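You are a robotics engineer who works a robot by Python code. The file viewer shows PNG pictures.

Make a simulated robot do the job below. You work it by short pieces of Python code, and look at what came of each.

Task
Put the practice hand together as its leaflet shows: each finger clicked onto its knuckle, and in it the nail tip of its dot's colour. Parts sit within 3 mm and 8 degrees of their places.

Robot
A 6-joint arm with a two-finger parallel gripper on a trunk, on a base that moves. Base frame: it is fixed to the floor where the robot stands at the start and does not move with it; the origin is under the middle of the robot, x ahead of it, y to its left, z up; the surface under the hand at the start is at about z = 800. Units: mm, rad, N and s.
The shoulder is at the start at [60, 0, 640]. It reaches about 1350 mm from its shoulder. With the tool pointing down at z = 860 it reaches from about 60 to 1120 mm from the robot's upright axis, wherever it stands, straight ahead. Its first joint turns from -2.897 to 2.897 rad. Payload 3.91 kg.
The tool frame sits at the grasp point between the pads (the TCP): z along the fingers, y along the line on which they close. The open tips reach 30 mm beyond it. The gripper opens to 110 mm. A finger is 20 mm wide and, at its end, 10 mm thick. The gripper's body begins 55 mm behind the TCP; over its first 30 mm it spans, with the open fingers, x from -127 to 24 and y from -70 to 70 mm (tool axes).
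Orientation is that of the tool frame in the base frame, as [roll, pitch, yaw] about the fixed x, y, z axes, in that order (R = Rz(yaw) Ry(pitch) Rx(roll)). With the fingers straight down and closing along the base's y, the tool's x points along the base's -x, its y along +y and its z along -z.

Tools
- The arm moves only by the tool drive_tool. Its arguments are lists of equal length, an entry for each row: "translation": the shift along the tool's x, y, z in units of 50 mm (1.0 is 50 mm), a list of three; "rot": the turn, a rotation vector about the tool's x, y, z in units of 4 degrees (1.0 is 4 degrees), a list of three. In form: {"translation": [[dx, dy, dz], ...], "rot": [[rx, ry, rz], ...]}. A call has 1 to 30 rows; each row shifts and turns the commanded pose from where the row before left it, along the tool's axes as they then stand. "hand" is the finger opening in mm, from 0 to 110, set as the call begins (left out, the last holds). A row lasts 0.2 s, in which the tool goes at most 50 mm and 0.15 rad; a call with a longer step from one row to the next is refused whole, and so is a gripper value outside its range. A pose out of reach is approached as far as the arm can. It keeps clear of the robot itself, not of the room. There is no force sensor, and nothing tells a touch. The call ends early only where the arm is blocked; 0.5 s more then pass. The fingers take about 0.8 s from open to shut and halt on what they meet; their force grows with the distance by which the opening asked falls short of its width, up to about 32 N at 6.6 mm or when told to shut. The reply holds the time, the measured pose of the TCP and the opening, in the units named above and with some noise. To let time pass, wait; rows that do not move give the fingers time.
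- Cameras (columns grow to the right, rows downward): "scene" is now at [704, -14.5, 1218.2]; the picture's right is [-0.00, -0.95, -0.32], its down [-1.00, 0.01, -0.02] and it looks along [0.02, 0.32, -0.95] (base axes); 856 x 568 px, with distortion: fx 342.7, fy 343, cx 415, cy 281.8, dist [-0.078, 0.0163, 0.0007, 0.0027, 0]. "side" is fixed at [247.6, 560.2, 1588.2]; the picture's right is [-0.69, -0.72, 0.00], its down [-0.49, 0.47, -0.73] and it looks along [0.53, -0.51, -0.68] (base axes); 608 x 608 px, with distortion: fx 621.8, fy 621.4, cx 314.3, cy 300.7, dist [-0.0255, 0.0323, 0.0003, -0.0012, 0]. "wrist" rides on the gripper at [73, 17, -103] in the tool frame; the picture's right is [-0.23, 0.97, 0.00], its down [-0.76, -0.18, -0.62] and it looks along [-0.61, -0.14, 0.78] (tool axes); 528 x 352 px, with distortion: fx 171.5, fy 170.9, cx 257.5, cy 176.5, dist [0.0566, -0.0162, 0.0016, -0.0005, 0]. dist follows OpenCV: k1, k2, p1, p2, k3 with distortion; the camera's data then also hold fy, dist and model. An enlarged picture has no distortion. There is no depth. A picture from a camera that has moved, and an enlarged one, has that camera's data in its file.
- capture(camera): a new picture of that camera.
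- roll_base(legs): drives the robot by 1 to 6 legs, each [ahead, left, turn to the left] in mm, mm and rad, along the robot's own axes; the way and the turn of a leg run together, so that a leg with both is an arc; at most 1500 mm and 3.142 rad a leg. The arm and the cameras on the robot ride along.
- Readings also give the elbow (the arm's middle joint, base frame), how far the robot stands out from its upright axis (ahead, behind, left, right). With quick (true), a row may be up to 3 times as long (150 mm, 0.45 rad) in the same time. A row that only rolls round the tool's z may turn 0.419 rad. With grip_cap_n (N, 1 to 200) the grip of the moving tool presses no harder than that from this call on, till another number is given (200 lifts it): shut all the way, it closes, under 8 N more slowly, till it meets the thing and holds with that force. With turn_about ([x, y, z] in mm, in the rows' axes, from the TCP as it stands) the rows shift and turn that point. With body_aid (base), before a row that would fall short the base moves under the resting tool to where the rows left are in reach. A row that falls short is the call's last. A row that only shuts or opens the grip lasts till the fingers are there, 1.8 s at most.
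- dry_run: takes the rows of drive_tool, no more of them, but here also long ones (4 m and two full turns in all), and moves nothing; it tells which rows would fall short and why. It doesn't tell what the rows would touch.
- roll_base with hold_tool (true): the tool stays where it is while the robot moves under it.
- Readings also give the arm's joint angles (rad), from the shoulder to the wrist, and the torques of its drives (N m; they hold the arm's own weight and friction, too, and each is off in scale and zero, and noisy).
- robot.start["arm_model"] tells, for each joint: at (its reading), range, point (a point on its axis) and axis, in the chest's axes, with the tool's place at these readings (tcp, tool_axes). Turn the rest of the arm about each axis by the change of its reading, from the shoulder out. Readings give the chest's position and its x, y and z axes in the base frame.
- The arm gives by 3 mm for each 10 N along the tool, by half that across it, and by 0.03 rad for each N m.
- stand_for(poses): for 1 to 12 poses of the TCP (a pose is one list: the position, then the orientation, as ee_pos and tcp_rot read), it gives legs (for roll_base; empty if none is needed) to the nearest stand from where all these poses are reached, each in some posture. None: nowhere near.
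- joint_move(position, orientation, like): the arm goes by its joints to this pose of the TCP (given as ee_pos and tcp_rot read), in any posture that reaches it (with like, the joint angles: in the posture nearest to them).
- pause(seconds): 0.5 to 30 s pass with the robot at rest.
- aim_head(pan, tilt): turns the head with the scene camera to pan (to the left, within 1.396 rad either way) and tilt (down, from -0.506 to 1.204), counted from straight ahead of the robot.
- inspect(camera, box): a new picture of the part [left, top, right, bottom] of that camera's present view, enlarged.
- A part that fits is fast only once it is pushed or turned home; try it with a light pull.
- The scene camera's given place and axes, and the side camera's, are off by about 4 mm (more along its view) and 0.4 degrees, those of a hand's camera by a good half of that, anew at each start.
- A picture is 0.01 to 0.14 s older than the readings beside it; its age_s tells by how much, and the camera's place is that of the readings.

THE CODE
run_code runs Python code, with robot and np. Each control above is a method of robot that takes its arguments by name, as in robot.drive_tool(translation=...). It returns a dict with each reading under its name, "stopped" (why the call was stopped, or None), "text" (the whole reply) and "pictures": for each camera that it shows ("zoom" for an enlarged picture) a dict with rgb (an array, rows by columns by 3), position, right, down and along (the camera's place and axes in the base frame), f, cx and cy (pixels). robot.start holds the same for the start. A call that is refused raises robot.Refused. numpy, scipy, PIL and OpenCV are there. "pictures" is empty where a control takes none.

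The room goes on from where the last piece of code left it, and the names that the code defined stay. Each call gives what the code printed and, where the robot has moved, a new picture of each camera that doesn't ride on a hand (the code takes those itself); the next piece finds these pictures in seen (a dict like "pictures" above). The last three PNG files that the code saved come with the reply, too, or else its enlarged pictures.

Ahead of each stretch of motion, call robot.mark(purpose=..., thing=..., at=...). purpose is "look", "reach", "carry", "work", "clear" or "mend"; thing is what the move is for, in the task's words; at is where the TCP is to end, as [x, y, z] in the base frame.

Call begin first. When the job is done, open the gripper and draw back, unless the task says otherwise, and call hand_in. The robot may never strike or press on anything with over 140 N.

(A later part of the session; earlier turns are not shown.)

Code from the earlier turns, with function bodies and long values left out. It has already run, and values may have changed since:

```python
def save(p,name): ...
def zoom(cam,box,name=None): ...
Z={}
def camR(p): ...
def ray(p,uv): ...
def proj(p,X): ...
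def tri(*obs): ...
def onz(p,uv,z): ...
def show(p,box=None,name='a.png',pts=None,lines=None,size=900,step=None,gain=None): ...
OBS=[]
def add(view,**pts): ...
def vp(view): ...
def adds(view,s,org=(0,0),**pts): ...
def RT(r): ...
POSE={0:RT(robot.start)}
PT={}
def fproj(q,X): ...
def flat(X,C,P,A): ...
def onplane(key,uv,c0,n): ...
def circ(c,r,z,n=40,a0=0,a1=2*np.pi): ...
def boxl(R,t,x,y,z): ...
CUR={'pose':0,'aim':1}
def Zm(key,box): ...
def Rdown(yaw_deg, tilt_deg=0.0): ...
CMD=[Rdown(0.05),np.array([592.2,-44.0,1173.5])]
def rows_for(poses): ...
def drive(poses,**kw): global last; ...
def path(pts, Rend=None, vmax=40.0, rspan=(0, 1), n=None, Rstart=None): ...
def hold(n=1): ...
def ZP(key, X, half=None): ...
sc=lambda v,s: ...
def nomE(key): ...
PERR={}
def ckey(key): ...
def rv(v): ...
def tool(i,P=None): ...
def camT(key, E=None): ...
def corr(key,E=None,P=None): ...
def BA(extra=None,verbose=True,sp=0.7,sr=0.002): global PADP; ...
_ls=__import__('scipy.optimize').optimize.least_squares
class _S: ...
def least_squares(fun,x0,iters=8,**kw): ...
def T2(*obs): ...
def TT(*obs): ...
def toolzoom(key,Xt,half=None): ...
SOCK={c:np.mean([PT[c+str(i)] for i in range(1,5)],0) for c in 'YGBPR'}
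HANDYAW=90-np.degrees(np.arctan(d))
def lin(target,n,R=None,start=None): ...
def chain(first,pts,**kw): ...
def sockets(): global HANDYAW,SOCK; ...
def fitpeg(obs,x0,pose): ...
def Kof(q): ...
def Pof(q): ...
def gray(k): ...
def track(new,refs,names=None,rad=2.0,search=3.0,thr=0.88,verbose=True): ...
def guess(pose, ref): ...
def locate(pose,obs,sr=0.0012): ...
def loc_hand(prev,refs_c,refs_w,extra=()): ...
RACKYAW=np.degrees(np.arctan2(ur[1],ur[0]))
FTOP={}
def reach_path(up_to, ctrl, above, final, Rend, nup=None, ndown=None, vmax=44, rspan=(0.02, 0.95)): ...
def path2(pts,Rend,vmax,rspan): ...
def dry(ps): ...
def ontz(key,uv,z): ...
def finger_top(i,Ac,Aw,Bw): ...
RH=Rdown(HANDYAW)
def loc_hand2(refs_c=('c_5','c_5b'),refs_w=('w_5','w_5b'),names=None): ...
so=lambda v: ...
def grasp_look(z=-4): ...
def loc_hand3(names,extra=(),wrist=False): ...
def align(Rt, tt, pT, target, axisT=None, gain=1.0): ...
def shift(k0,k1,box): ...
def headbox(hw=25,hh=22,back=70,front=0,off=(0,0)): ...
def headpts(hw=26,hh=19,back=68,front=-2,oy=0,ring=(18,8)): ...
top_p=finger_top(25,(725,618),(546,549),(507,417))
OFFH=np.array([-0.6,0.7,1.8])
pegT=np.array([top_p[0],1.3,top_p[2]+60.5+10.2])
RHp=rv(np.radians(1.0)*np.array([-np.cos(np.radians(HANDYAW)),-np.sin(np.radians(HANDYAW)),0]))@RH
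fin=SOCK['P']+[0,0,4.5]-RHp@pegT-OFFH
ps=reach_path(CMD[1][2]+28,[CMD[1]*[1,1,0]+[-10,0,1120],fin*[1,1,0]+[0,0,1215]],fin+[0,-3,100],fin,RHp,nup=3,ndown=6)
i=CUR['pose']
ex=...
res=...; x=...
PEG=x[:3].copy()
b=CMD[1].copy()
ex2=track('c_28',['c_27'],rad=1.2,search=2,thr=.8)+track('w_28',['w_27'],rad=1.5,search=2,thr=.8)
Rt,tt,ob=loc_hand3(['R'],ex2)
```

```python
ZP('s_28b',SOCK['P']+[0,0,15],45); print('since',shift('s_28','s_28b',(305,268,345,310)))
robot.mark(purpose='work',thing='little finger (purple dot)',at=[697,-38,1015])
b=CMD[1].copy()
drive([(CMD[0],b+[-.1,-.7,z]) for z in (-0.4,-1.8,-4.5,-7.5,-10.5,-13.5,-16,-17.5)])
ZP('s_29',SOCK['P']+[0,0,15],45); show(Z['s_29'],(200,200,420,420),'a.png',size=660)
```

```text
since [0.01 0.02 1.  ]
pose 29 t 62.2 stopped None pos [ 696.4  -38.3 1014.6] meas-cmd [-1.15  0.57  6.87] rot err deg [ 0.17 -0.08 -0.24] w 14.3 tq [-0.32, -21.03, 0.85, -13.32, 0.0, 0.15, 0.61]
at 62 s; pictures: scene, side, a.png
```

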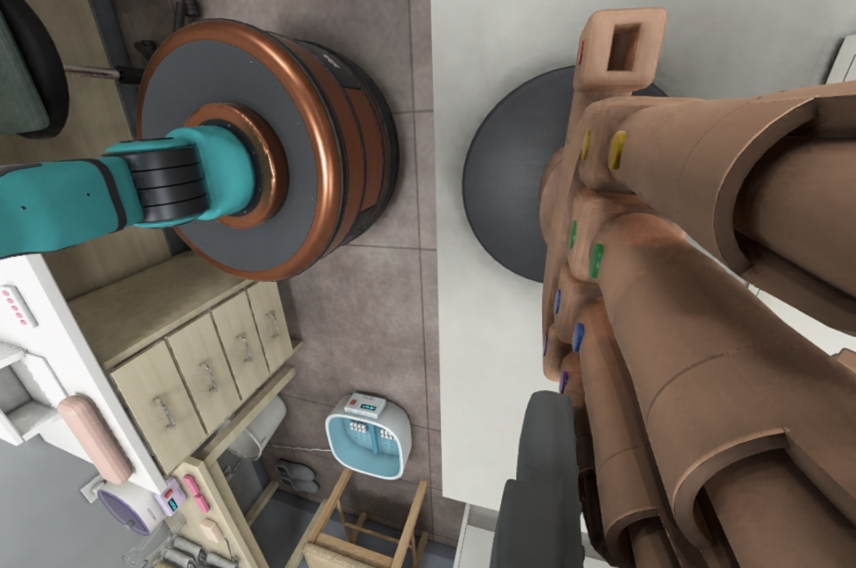

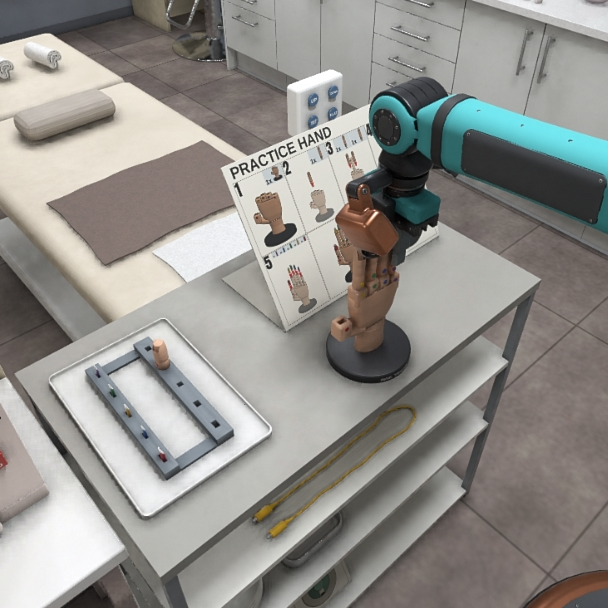

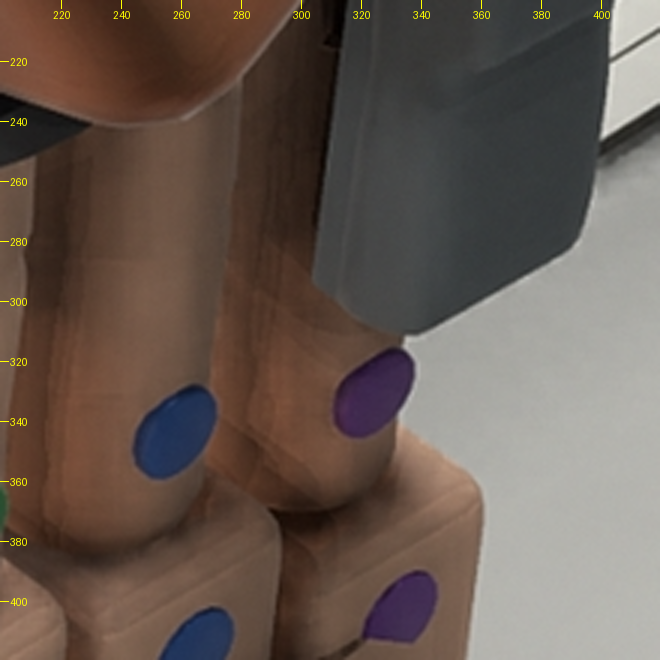

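```python
b=CMD[1].copy(); up_=7.1
drive([(CMD[0],b+[0,0,z*up_]) for z in (.5,.85,1)])
ZP('s_30',SOCK['P']+[0,0,15],45); show(Z['s_30'],(200,200,420,420),'b.png',size=660)
print('finger dot',shift('s_29','s_30',(306,312,342,350)),'knuckle dot',shift('s_29','s_30',(316,385,350,420)))
```

```text
pose 30 t 62.9 stopped None pos [ 696.6  -38.3 1014.6] meas-cmd [-0.95  0.57 -0.23] rot err deg [ 0.07  0.22 -0.24] w 14.3 tq [-0.11, -29.78, 0.77, -22.74, 0.12, -0.19, 0.52]
finger dot [-0.14 -0.23  1.  ] knuckle dot [-0.03 -0.01  1.  ]
at 63 s; pictures: scene, side, b.png
```

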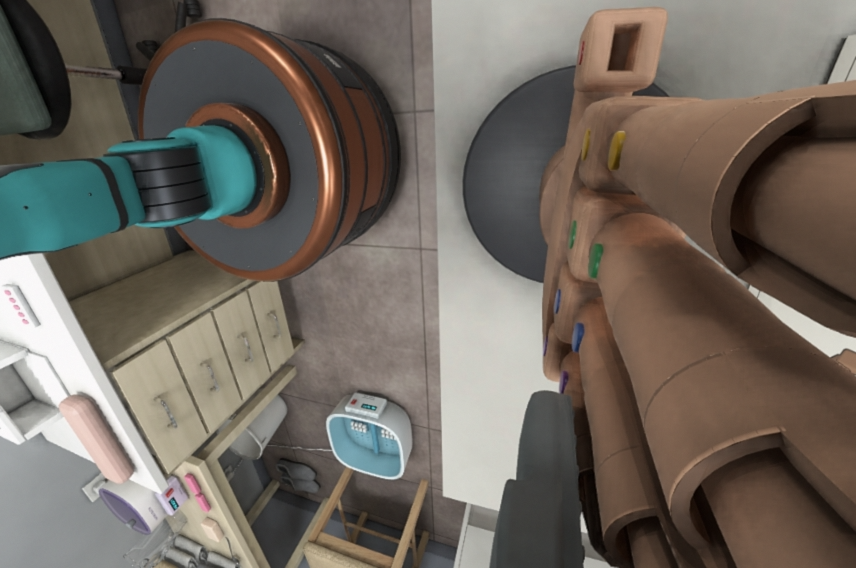

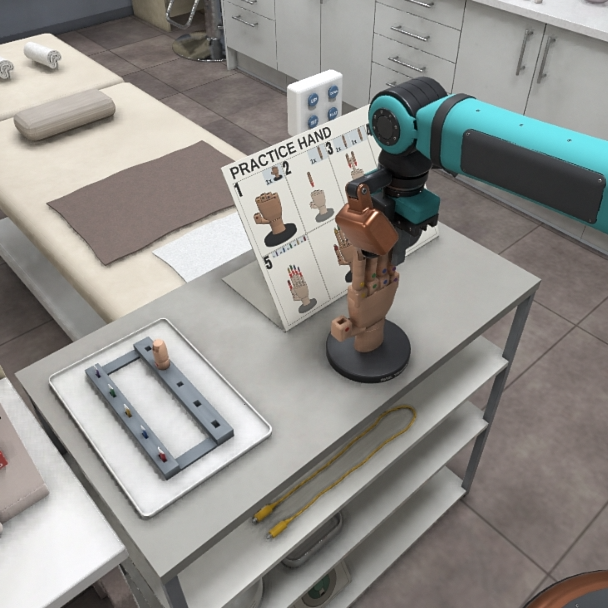

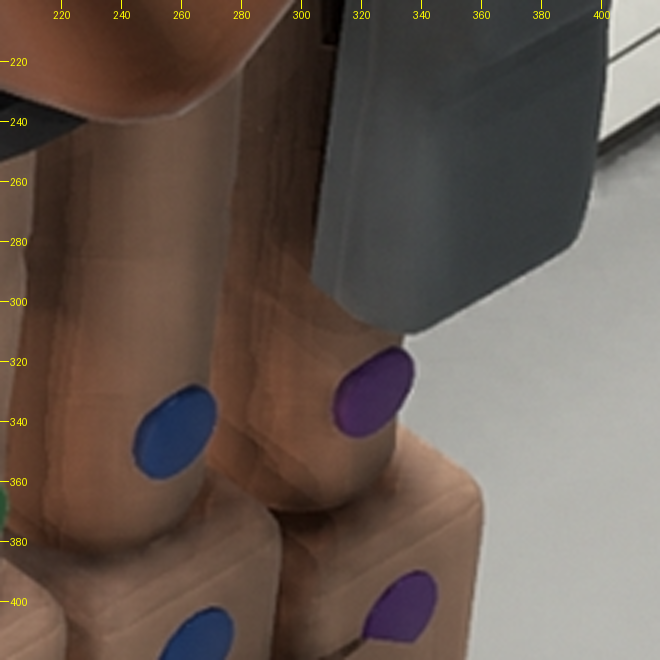

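```python
robot.mark(purpose='clear',thing='little finger (purple dot)',at=[697,-39,1095])
drive(hold(1),hand=48)
RT_=Rdown(RACKYAW,12)
cross=FTOP['r']+[0,0,-23.2]
fin=cross-RT_@np.array([0,0,20.])-[0.2,0.4,2.1]
ps=reach_path(1096,[CMD[1]*[1,1,0]+[0,15,1165],fin*[1,1,0]+[0,-10,1100]],fin+[0,0,55],fin,RT_,rspan=(0.1,0.95))
print(np.array([p[1] for p in ps]).round(0)); dry(ps)
robot.mark(purpose='reach',thing='thumb (red dot)',at=fin.round().tolist())
drive(ps)
i=CUR['pose']; tp=RT_.T@(FTOP['r']-cross)+[0,0,20]; print(tp)
toolzoom('c_%d'%i,tp+[0,0,4],90); toolzoom('w_%d'%i,tp+[0,0,14],44)
show(Z['c_%d'%i],None,'a.png',size=1284,pts=[proj(camT('c_%d'%i),tp)]); show(Z['w_%d'%i],None,'b.png',size=1056,pts=[proj(camT('w_%d'%i),tp)])
```

```text
pose 31 t 63.5 stopped None pos [ 697.   -39.  1016.1] meas-cmd [-0.55 -0.13  1.27] rot err deg [ 0.07  0.22 -0.24] w 47.6 tq [-0.16, -28.06, 0.92, -20.9, -0.03, -0.17, 0.61]
[[ 698.  -39. 1023.]
 [ 698.  -39. 1037.]
 [ 698.  -39. 1055.]
 [ 698.  -39. 1074.]
 [ 698.  -39. 1096.]
 [ 706.  -23. 1115.]
 [ 721.    3. 1122.]
 [ 740.   33. 1123.]
 [ 761.   64. 1118.]
 [ 783.   97. 1110.]
 [ 805.  131. 1098.]
 [ 827.  163. 1081.]
 [ 847.  194. 1061.]
 [ 865.  221. 1038.]
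 [ 880.  244. 1011.]
 [ 891.  261.  982.]
 [ 896.  271.  953.]
 [ 898.  275.  926.]
 [ 898.  275.  907.]
 [ 898.  275.  890.]
 [ 898.  275.  878.]
 [ 898.  275.  871.]]
22 every row is in reach
pose 32 t 69.0 stopped None pos [896.8 274.9 873. ] meas-cmd [-1.23  0.29  2.09] rot err deg [-0.26 -0.01  0.04] w 47.6 tq [1.28, -55.02, 0.76, -20.61, -0.07, 0.06, 0.4]
[ 4.82  0.   -2.69]
at 69 s; pictures: scene, side, a.png, b.png
```

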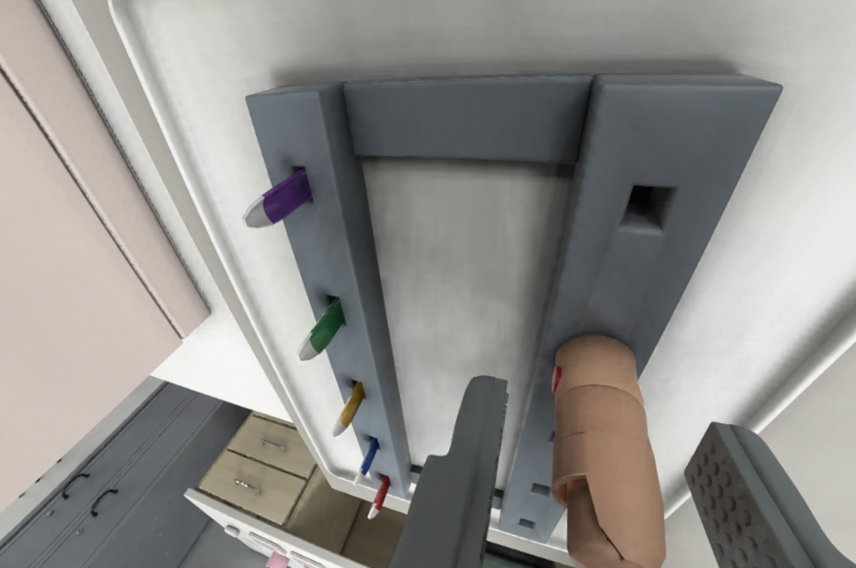

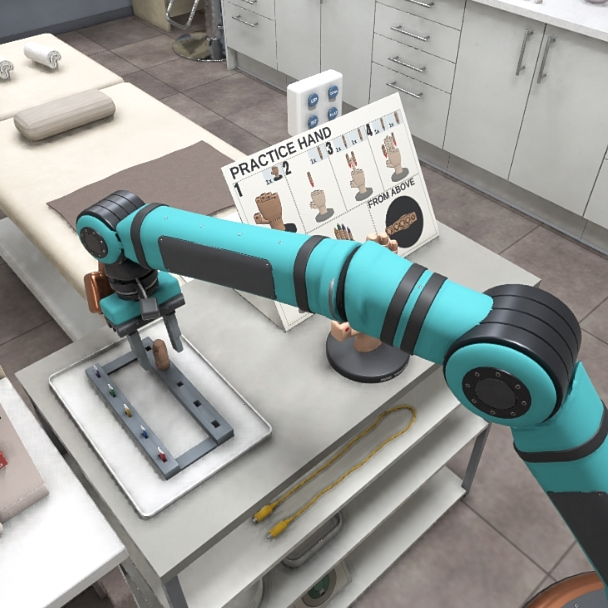

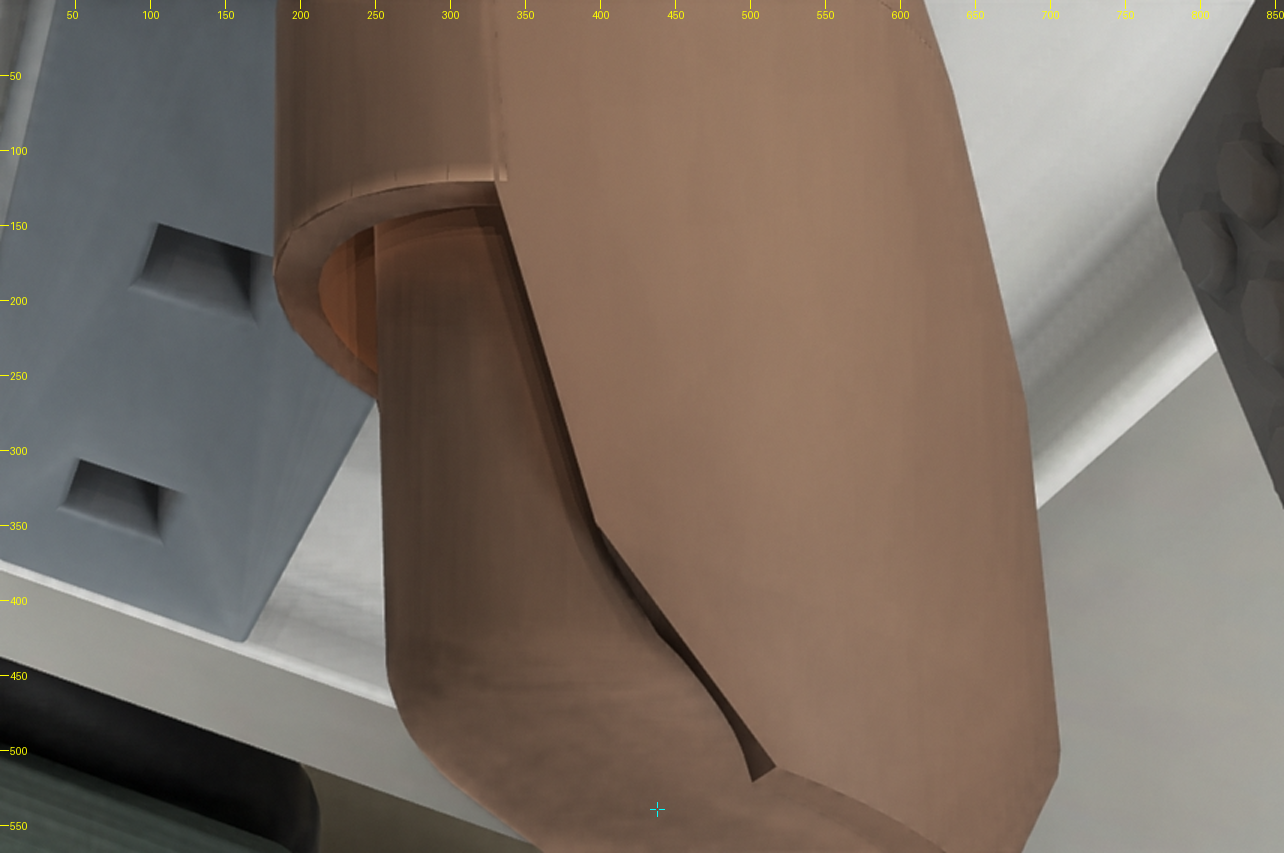

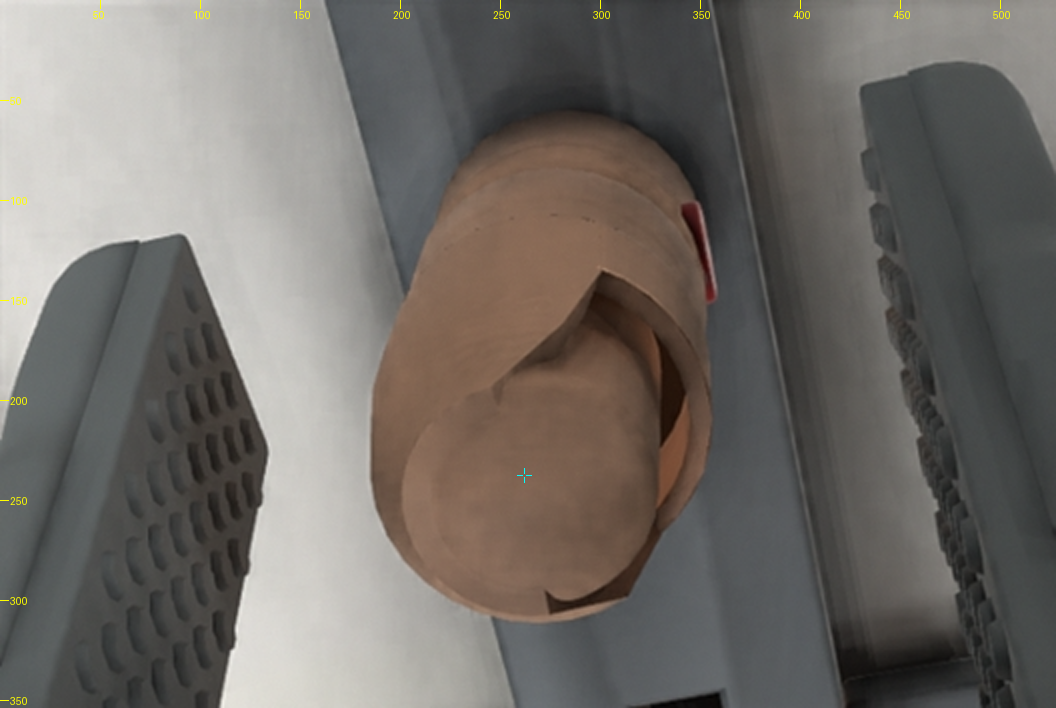

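```python
A,e=TT(('c_32',sc((777,767),1.5)),('w_32',sc((550,613),2))); dn=RT_.T@np.array([0,0,-1.])
o,d=ray(camT('w_32'),sc((492,386),2)); B=o+d*((A-o)@dn)/(d@dn); top_r=(A+B)/2; print(A,e,B,top_r,np.linalg.norm(A-B))
Zm('c_32a',[225,75,400,240]); Zm('c_32b',[570,60,800,240]); Zm('w_32a',[290,80,390,170])
show(Z['c_32a'],None,'a.png',size=1284); show(Z['c_32b'],None,'b.png',size=1284); show(Z['w_32a'],None,'c.png',size=1056)
Zm('c_32n',[260,280,402,375]);
```

```text
[-3.76 -0.5  -5.33] [0.07, 0.07] [11.05 -0.41 -2.18] [ 3.64 -0.45 -3.75] 15.139523486603617
at 69 s; pictures: a.png, b.png, c.png
```

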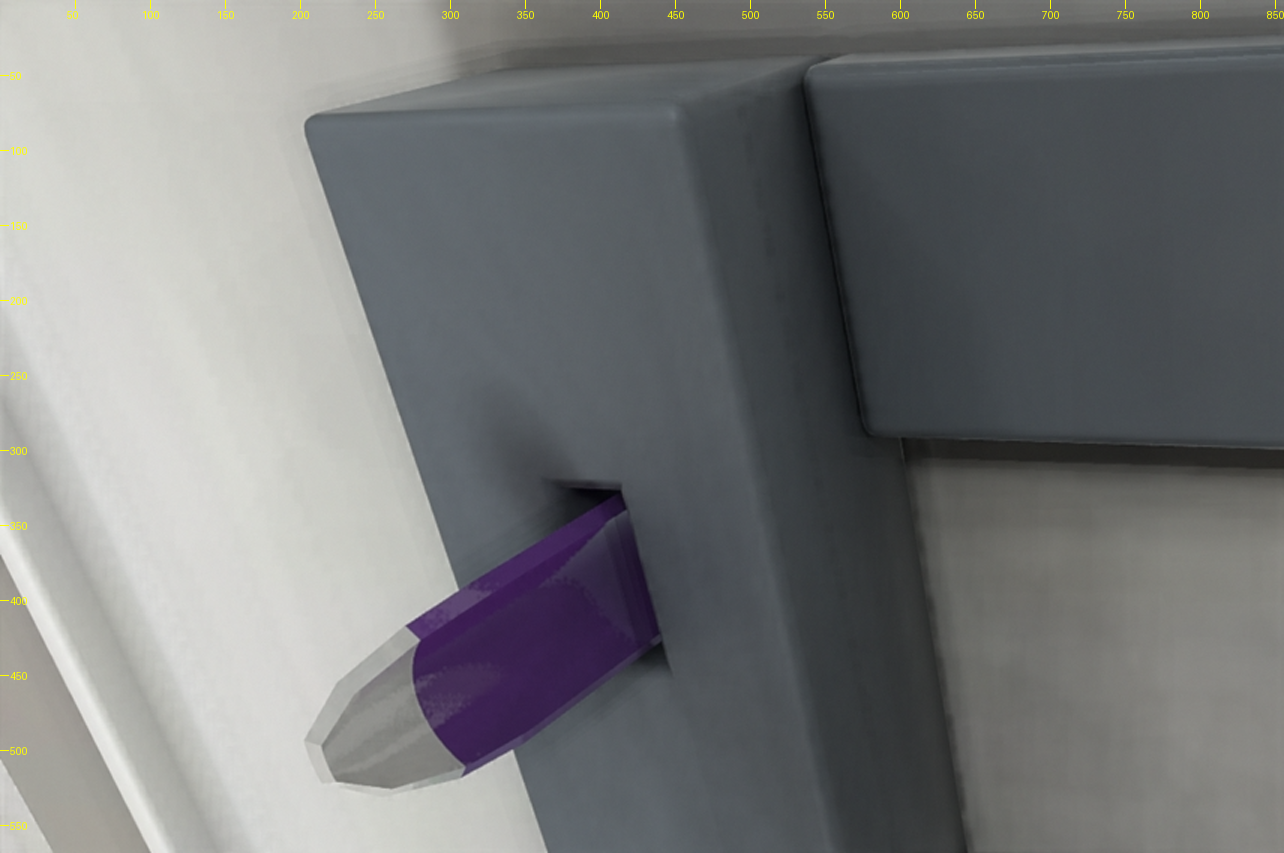

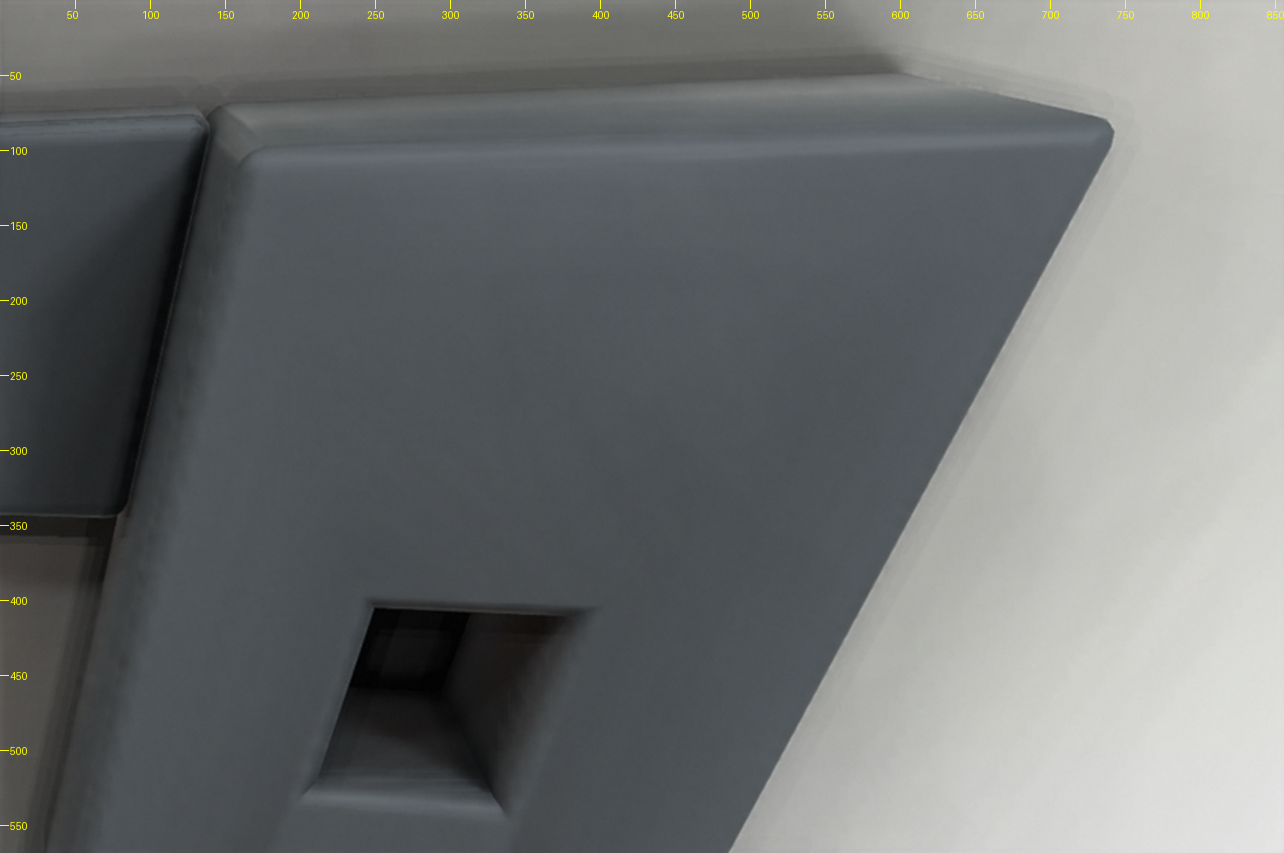

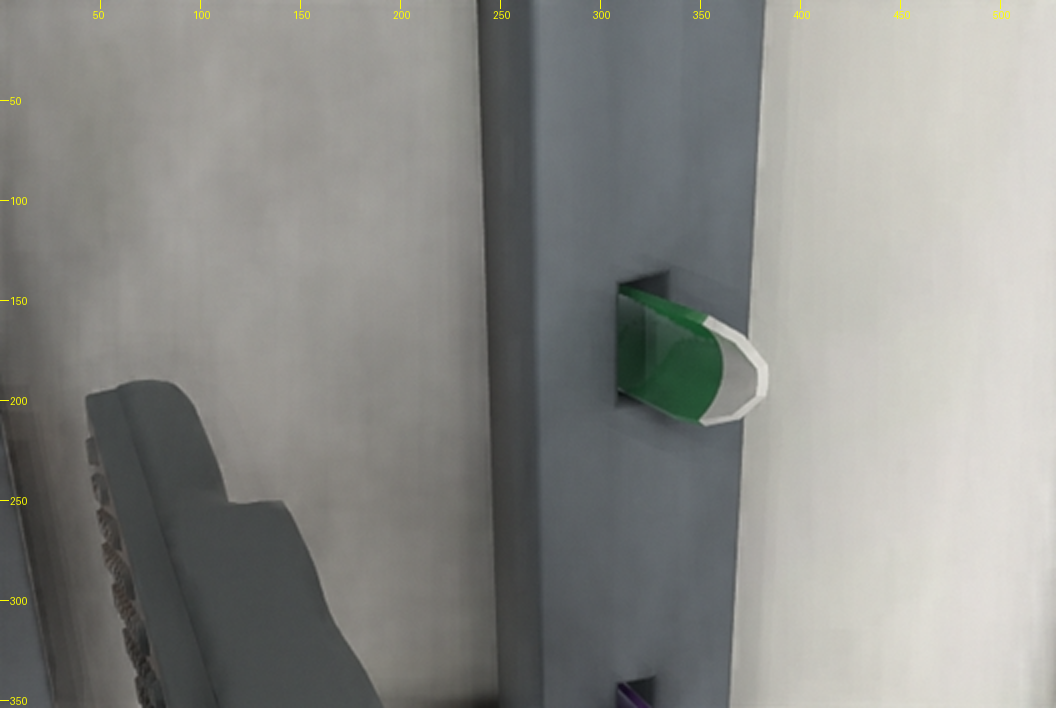

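```python
adds('c_32a',1.5,K8=(307,120),K7=(676,113),Sp1=(547,480),Sp2=(622,485),Sp3=(671,668))
adds('c_32b',1.5,K5=(248,152),K6=(1110,134))
adds('w_32a',2,Sp3=(617,683),Sp4=(655,677))
drive(hold(1),hand=0)
OFFH=np.array([-0.7,0.9,1.8])
pegT=top_r+dn*66.2+[0,1.4,0]
RHt=rv(np.radians(0.6)*np.array([-np.cos(np.radians(HANDYAW)),-np.sin(np.radians(HANDYAW)),0]))@Rdown(HANDYAW,12)
fin=SOCK['R']+[0,0,5]-RHt@pegT-OFFH; print(fin,RHt@pegT)
ps=reach_path(CMD[1][2]+28,[CMD[1]*[1,1,0]+[-15,0,1010],fin*[1,1,0]+[20,85,1060]],fin+[0,8,30],fin,RHt,nup=3,ndown=3,rspan=(0.02,0.85))
print(np.array([p[1] for p in ps]).round(0)); dry(ps)
robot.mark(purpose='carry',thing='thumb (red dot)',at=(fin+[0,0,-14]).round().tolist())
drive(ps)
i=CUR['pose']; PERR[i]=np.r_[CMD[1]+OFFH-POSE[i][1],0,0,0]
toolzoom('c_%d'%i,pegT); toolzoom('w_%d'%i,pegT+[8,0,0]); ZP('s_%d'%i,SOCK['R']+[0,0,15],45)
show(Z['c_%d'%i],None,'a.png',size=1284); show(Z['w_%d'%i],None,'b.png',size=1056); show(Z['s_%d'%i],(200,200,420,420),'c.png',size=880)
```

```text
pose 33 t 69.6 stopped None pos [897.8 273.6 872.9] meas-cmd [-0.23 -1.01  1.99] rot err deg [-0.25  0.1   0.04] w 21.3 tq [-0.82, -55.5, 0.64, -21.63, 0.03, 0.02, 0.47]
[705.63  62.24 976.6 ] [ -0.51  -2.75 -61.78]
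[[ 898.  275.  877.]
 [ 898.  275.  887.]
 [ 898.  275.  899.]
 [ 894.  273.  919.]
 [ 885.  268.  939.]
 [ 873.  260.  960.]
 [ 856.  247.  979.]
 [ 837.  231.  995.]
 [ 816.  213. 1008.]
 [ 795.  193. 1018.]
 [ 774.  171. 1025.]
 [ 754.  149. 1028.]
 [ 736.  127. 1027.]
 [ 722.  106. 1023.]
 [ 712.   87. 1016.]
 [ 706.   70. 1007.]
 [ 706.   67.  993.]
 [ 706.   64.  982.]
 [ 706.   62.  977.]]
19 every row is in reach
pose 34 t 74.1 stopped None pos [704.1  60.6 979.6] meas-cmd [-1.53 -1.64  3.  ] rot err deg [-0.02  0.12 -0.31] w 21.3 tq [0.25, -30.11, 0.19, -20.96, -0.23, -0.15, 0.48]
at 74 s; pictures: scene, side, a.png, b.png, c.png
```

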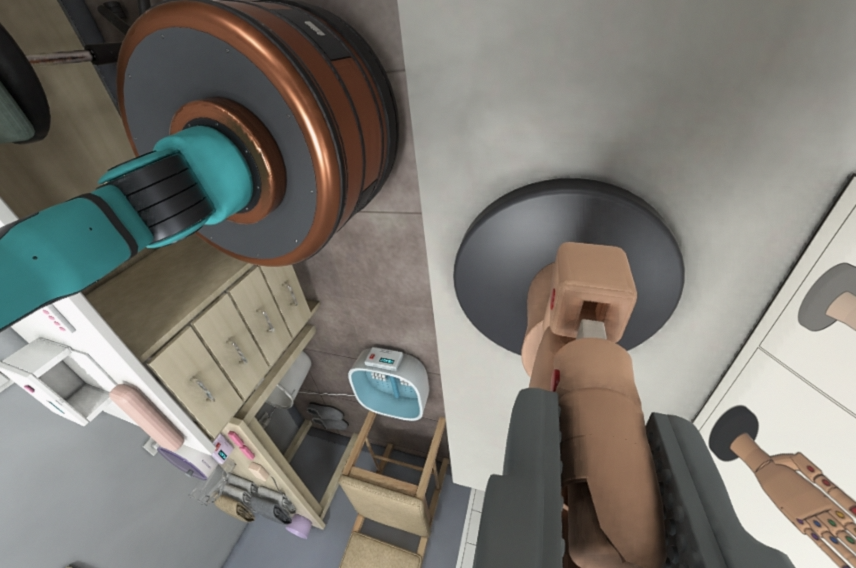

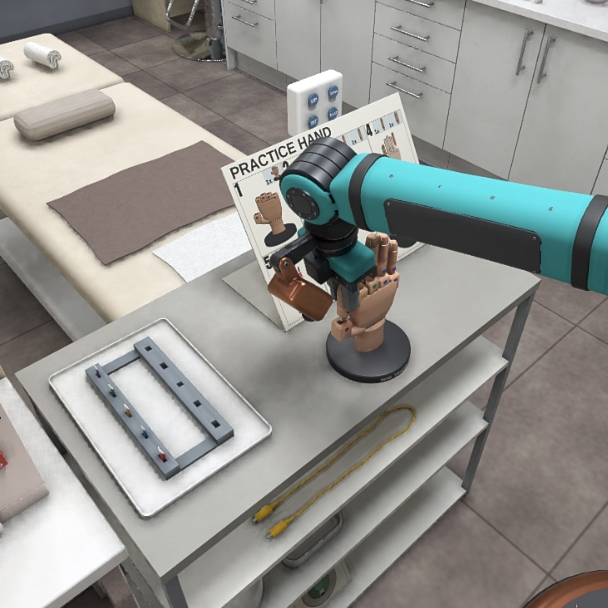

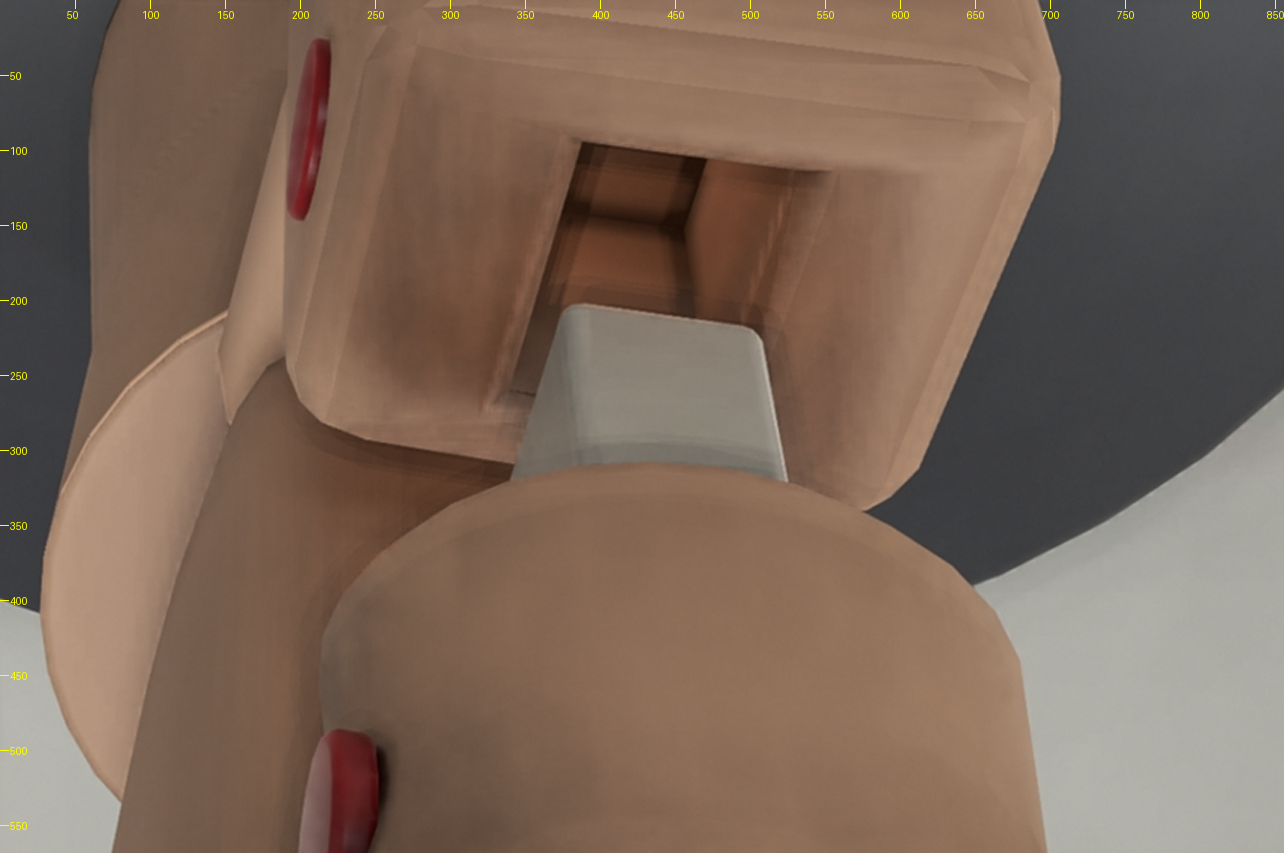

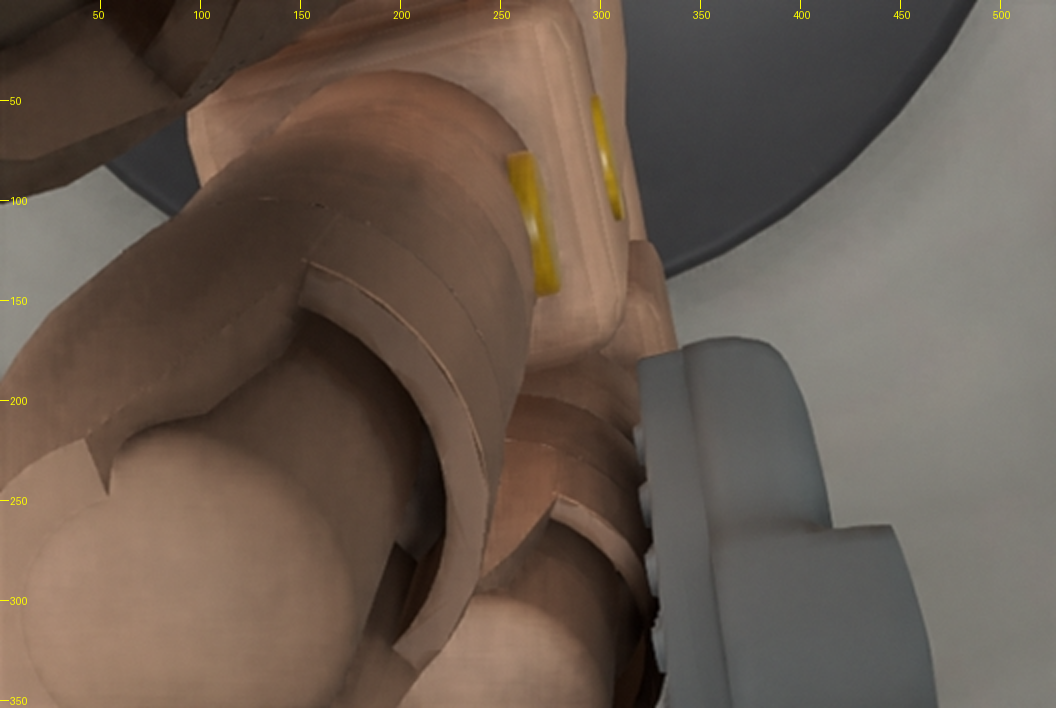

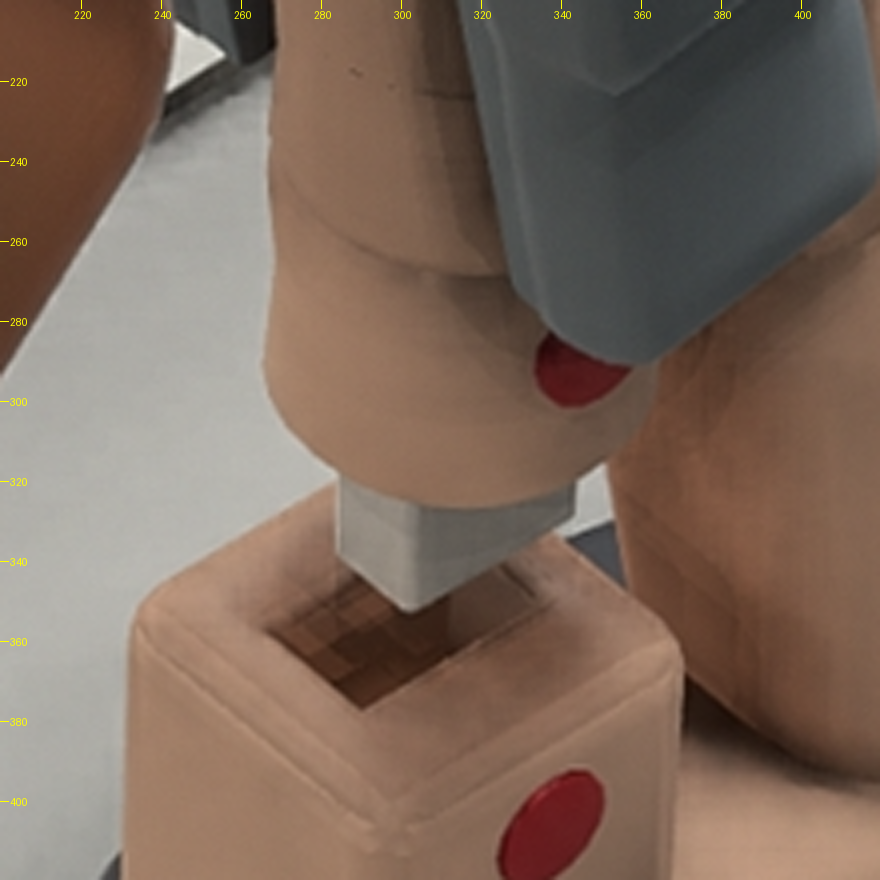

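```python
def loc4(extra,leaf=True):
    i=CUR['pose']
    if leaf: ZP('c_%dl'%i,PT['L1'],71); ZP('c_%dm'%i,PT['L2'],71)
    for rep in range(2):
        ob=list(extra)
        if leaf: ob+=track('c_%dl'%i,['c_5c'],['L1'],rad=6,search=6,thr=.8,verbose=False)+track('c_%dm'%i,['c_5c'],['L2'],rad=6,search=6,thr=.8,verbose=False)
        R,t=locate(i,ob)
    print([o[0] for o in ob]); return R,t,ob
ex=[('R4','c_34',sc((577,137),1.5)),('R1','c_34',sc((831,171),1.5)),('R3','c_34',sc((500,402),1.5))]
Rt,tt,ob=loc4(ex)
pobs=[('c_34',-1,1,sc((565,301),1.5)),('c_34',-1,-1,sc((760,328),1.5)),('s_34',-1,-1,so((337,555))),('s_34',-1,1,so((411,615))),('s_34',1,1,so((576,516)))]
def f(x): return np.concatenate([proj(corr(v),x[:3]+RH@rv([0,0,x[5]])@np.array([sx*x[3],sy*x[4],0]))-uv for v,sx,sy,uv in pobs]+[[x[5]/.05]])
s=_ls(f,np.r_[SOCK['R']+[0,0,5],6.2,3.3,0]); print(s.x,np.degrees(s.x[5]),s.fun)
PEG=Rt.T@(s.x[:3]-tt); print('PEG',PEG,pegT,'socket-peg',SOCK['R']-s.x[:3])
Zm('w_F34',None); show(Z['w_F34'],None,'b.png',size=1056)
show(Z['s_34'],(200,200,420,420),'c.png',size=880,pts=proj(corr('s_34'),[PT['R%d'%k] for k in range(1,5)]))
```

```text
located 34 [704.3   59.68 977.02] true-cmd [-1.34 -2.56  0.42] [-0.03  0.13 -0.3 ] n 3 res 2.52 2.71
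located 34 [704.3   59.68 977.02] true-cmd [-1.34 -2.56  0.42] [-0.03  0.13 -0.3 ] n 3 res 2.52 2.71
['R4', 'R1', 'R3']
[703.21  58.25 917.51   6.28   3.24  -0.01] -0.6282271786076903 [ 0.08  0.   -0.08  0.09 -0.39 -0.08  0.19  0.41  0.02  0.03 -0.22]
PEG [-10.93   1.46  58.51] [-10.12   0.95  61.  ] socket-peg [ 1.22  2.14 -5.89]
at 74 s; pictures: b.png, c.png
```

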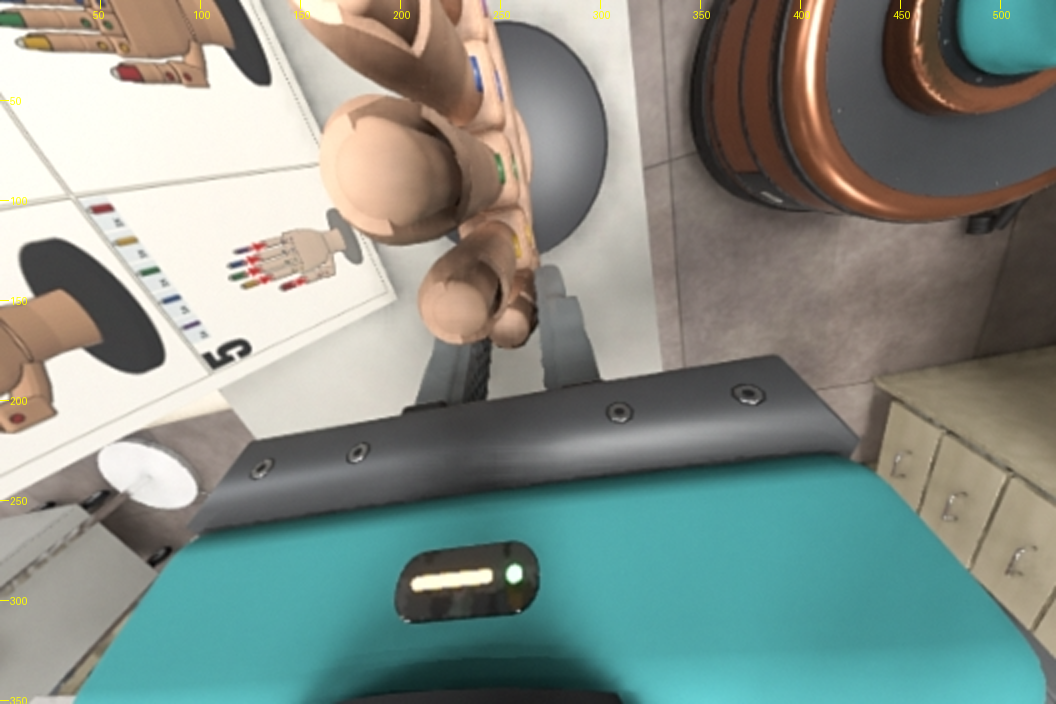

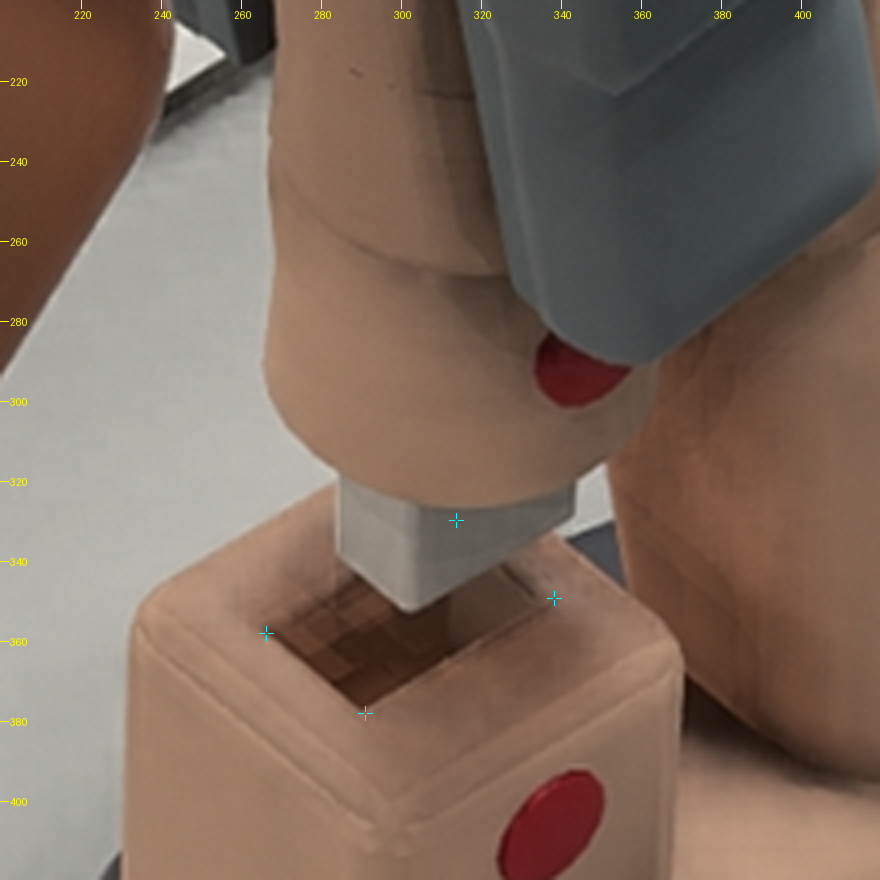

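```python
b=CMD[1].copy()
drive([(CMD[0],b+[1.0*a,1.4*a,z]) for a,z in((.8,-1.8),(1,-3.9))])
guess(35,34)
toolzoom('c_35',pegT); ZP('s_35',SOCK['R']+[0,0,15],45)
def retrack(new,old,exo,**kw):
    keep=list(OBS); OBS.extend([o for o in exo if o[1]==old]); r=track(new,[old],**kw); OBS[:]=keep; return r
ex2=retrack('c_35','c_34',ex,rad=1.2,search=3,thr=.75)
show(Z['c_35'],(250,50,650,400),'a.png',size=1200,pts=[o[2] for o in ex2]); show(Z['s_35'],(200,200,420,420),'c.png',size=880)
```

```text
pose 35 t 75.0 stopped None pos [705.6  63.3 975.7] meas-cmd [-1.03 -0.34  3.  ] rot err deg [-0.02  0.12 -0.2 ] w 21.3 tq [0.25, -30.89, 1.19, -20.72, -0.06, -0.23, 0.53]
c_35 {'R4': 0.97, 'R1': 0.99, 'R3': 0.88}
at 75 s; pictures: scene, side, a.png, c.png
```

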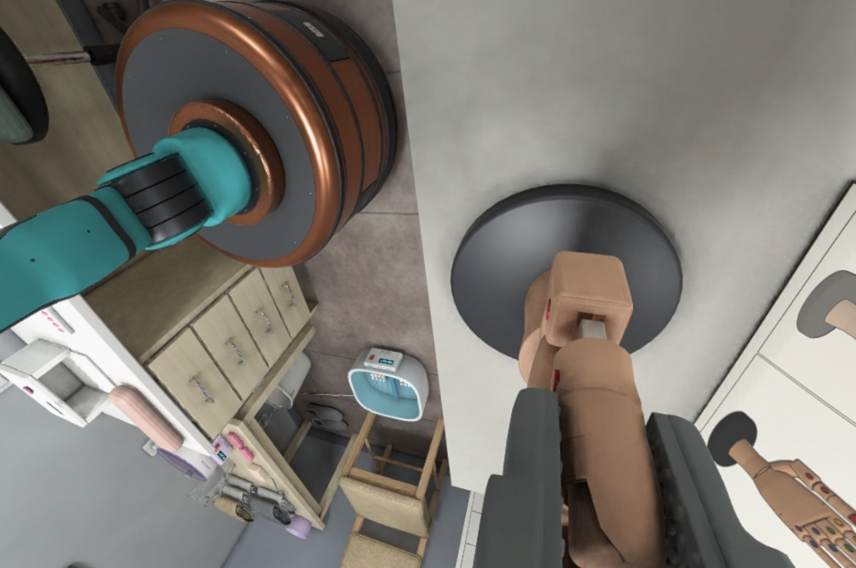

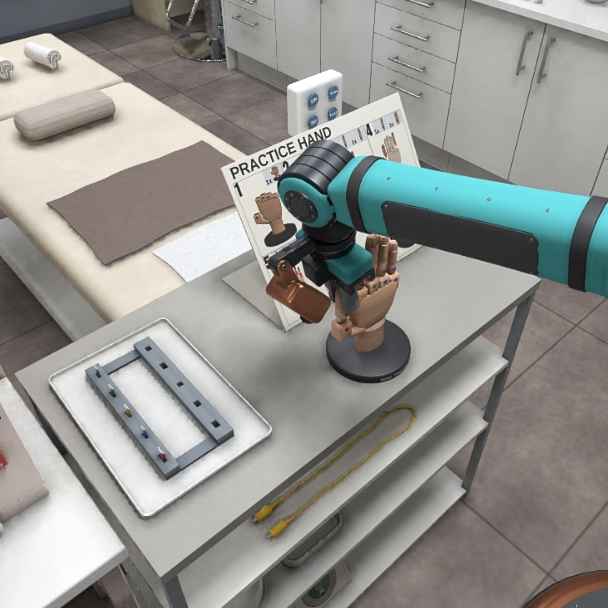

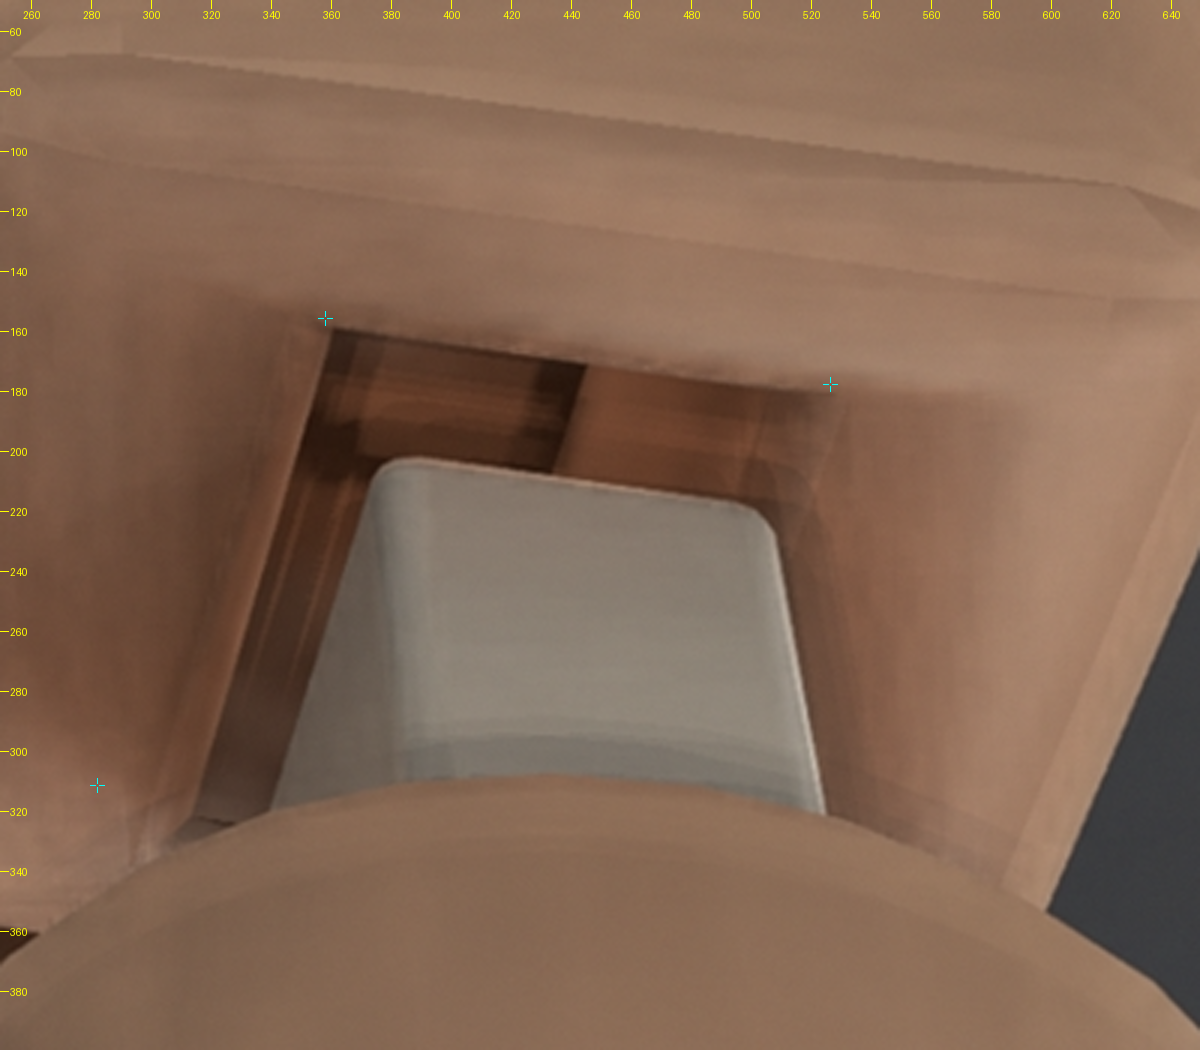

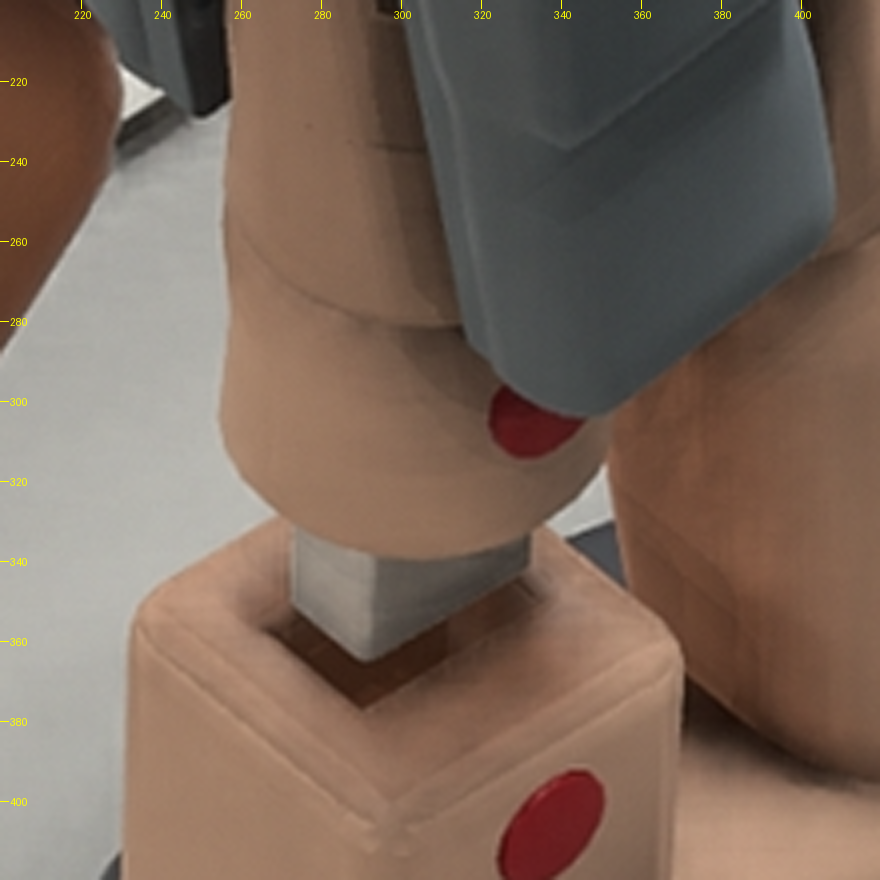

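```python
pw=s.x[:3].copy(); Rt34,tt34=tool(34)
def f(d):
    r=[]
    for n,v,uv in ex2[:2]:
        old=[o for o in ex if o[0]==n][0][2]; X=onz(corr('c_34'),old,PT[n][2])
        q=dict(Z['c_35']); q.update({k:corr('c_34')[k] for k in('position','right','down','along')}); q['position']=q['position']+d
        r+=list((proj(q,X)-uv)/3)
    r+=list((proj(corr('s_35'),pw+d)-proj(corr('s_34'),pw))-(np.array(so((366,664)))-np.array(so((411,615)))))
    return r
d=_ls(f,[1,2,-4.]); print(d.x,d.fun,'socket-peg',SOCK['R']-pw-d.x)
```

```text
[ 1.3   2.15 -3.26] [-0.23 -0.28  0.29  0.54  0.07 -0.4 ] socket-peg [-0.08 -0.01 -2.62]
at 75 s; pictures: none, as the robot has not moved
```

```python
robot.mark(purpose='work',thing='thumb (red dot)',at=[705.5,63,962])
b=CMD[1].copy()
drive([(CMD[0],b+[0,0,z]) for z in (-1.5,-4,-7,-10,-13,-16,-18.4)])
ZP('s_36',SOCK['R']+[0,0,15],45); show(Z['s_36'],(200,200,440,440),'a.png',size=720)
print('knuckle dot',shift('s_35','s_36',(318,388,356,424)))
```

```text
pose 36 t 76.6 stopped None pos [705.5  63.3 962.6] meas-cmd [-1.13 -0.34  8.3 ] rot err deg [ 0.02  0.   -0.29] w 21.3 tq [3.02, -20.63, 0.57, -14.24, -0.2, -0.73, 0.42]
knuckle dot [ 0.   -0.61  0.92]
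at 77 s; pictures: scene, side, a.png
```

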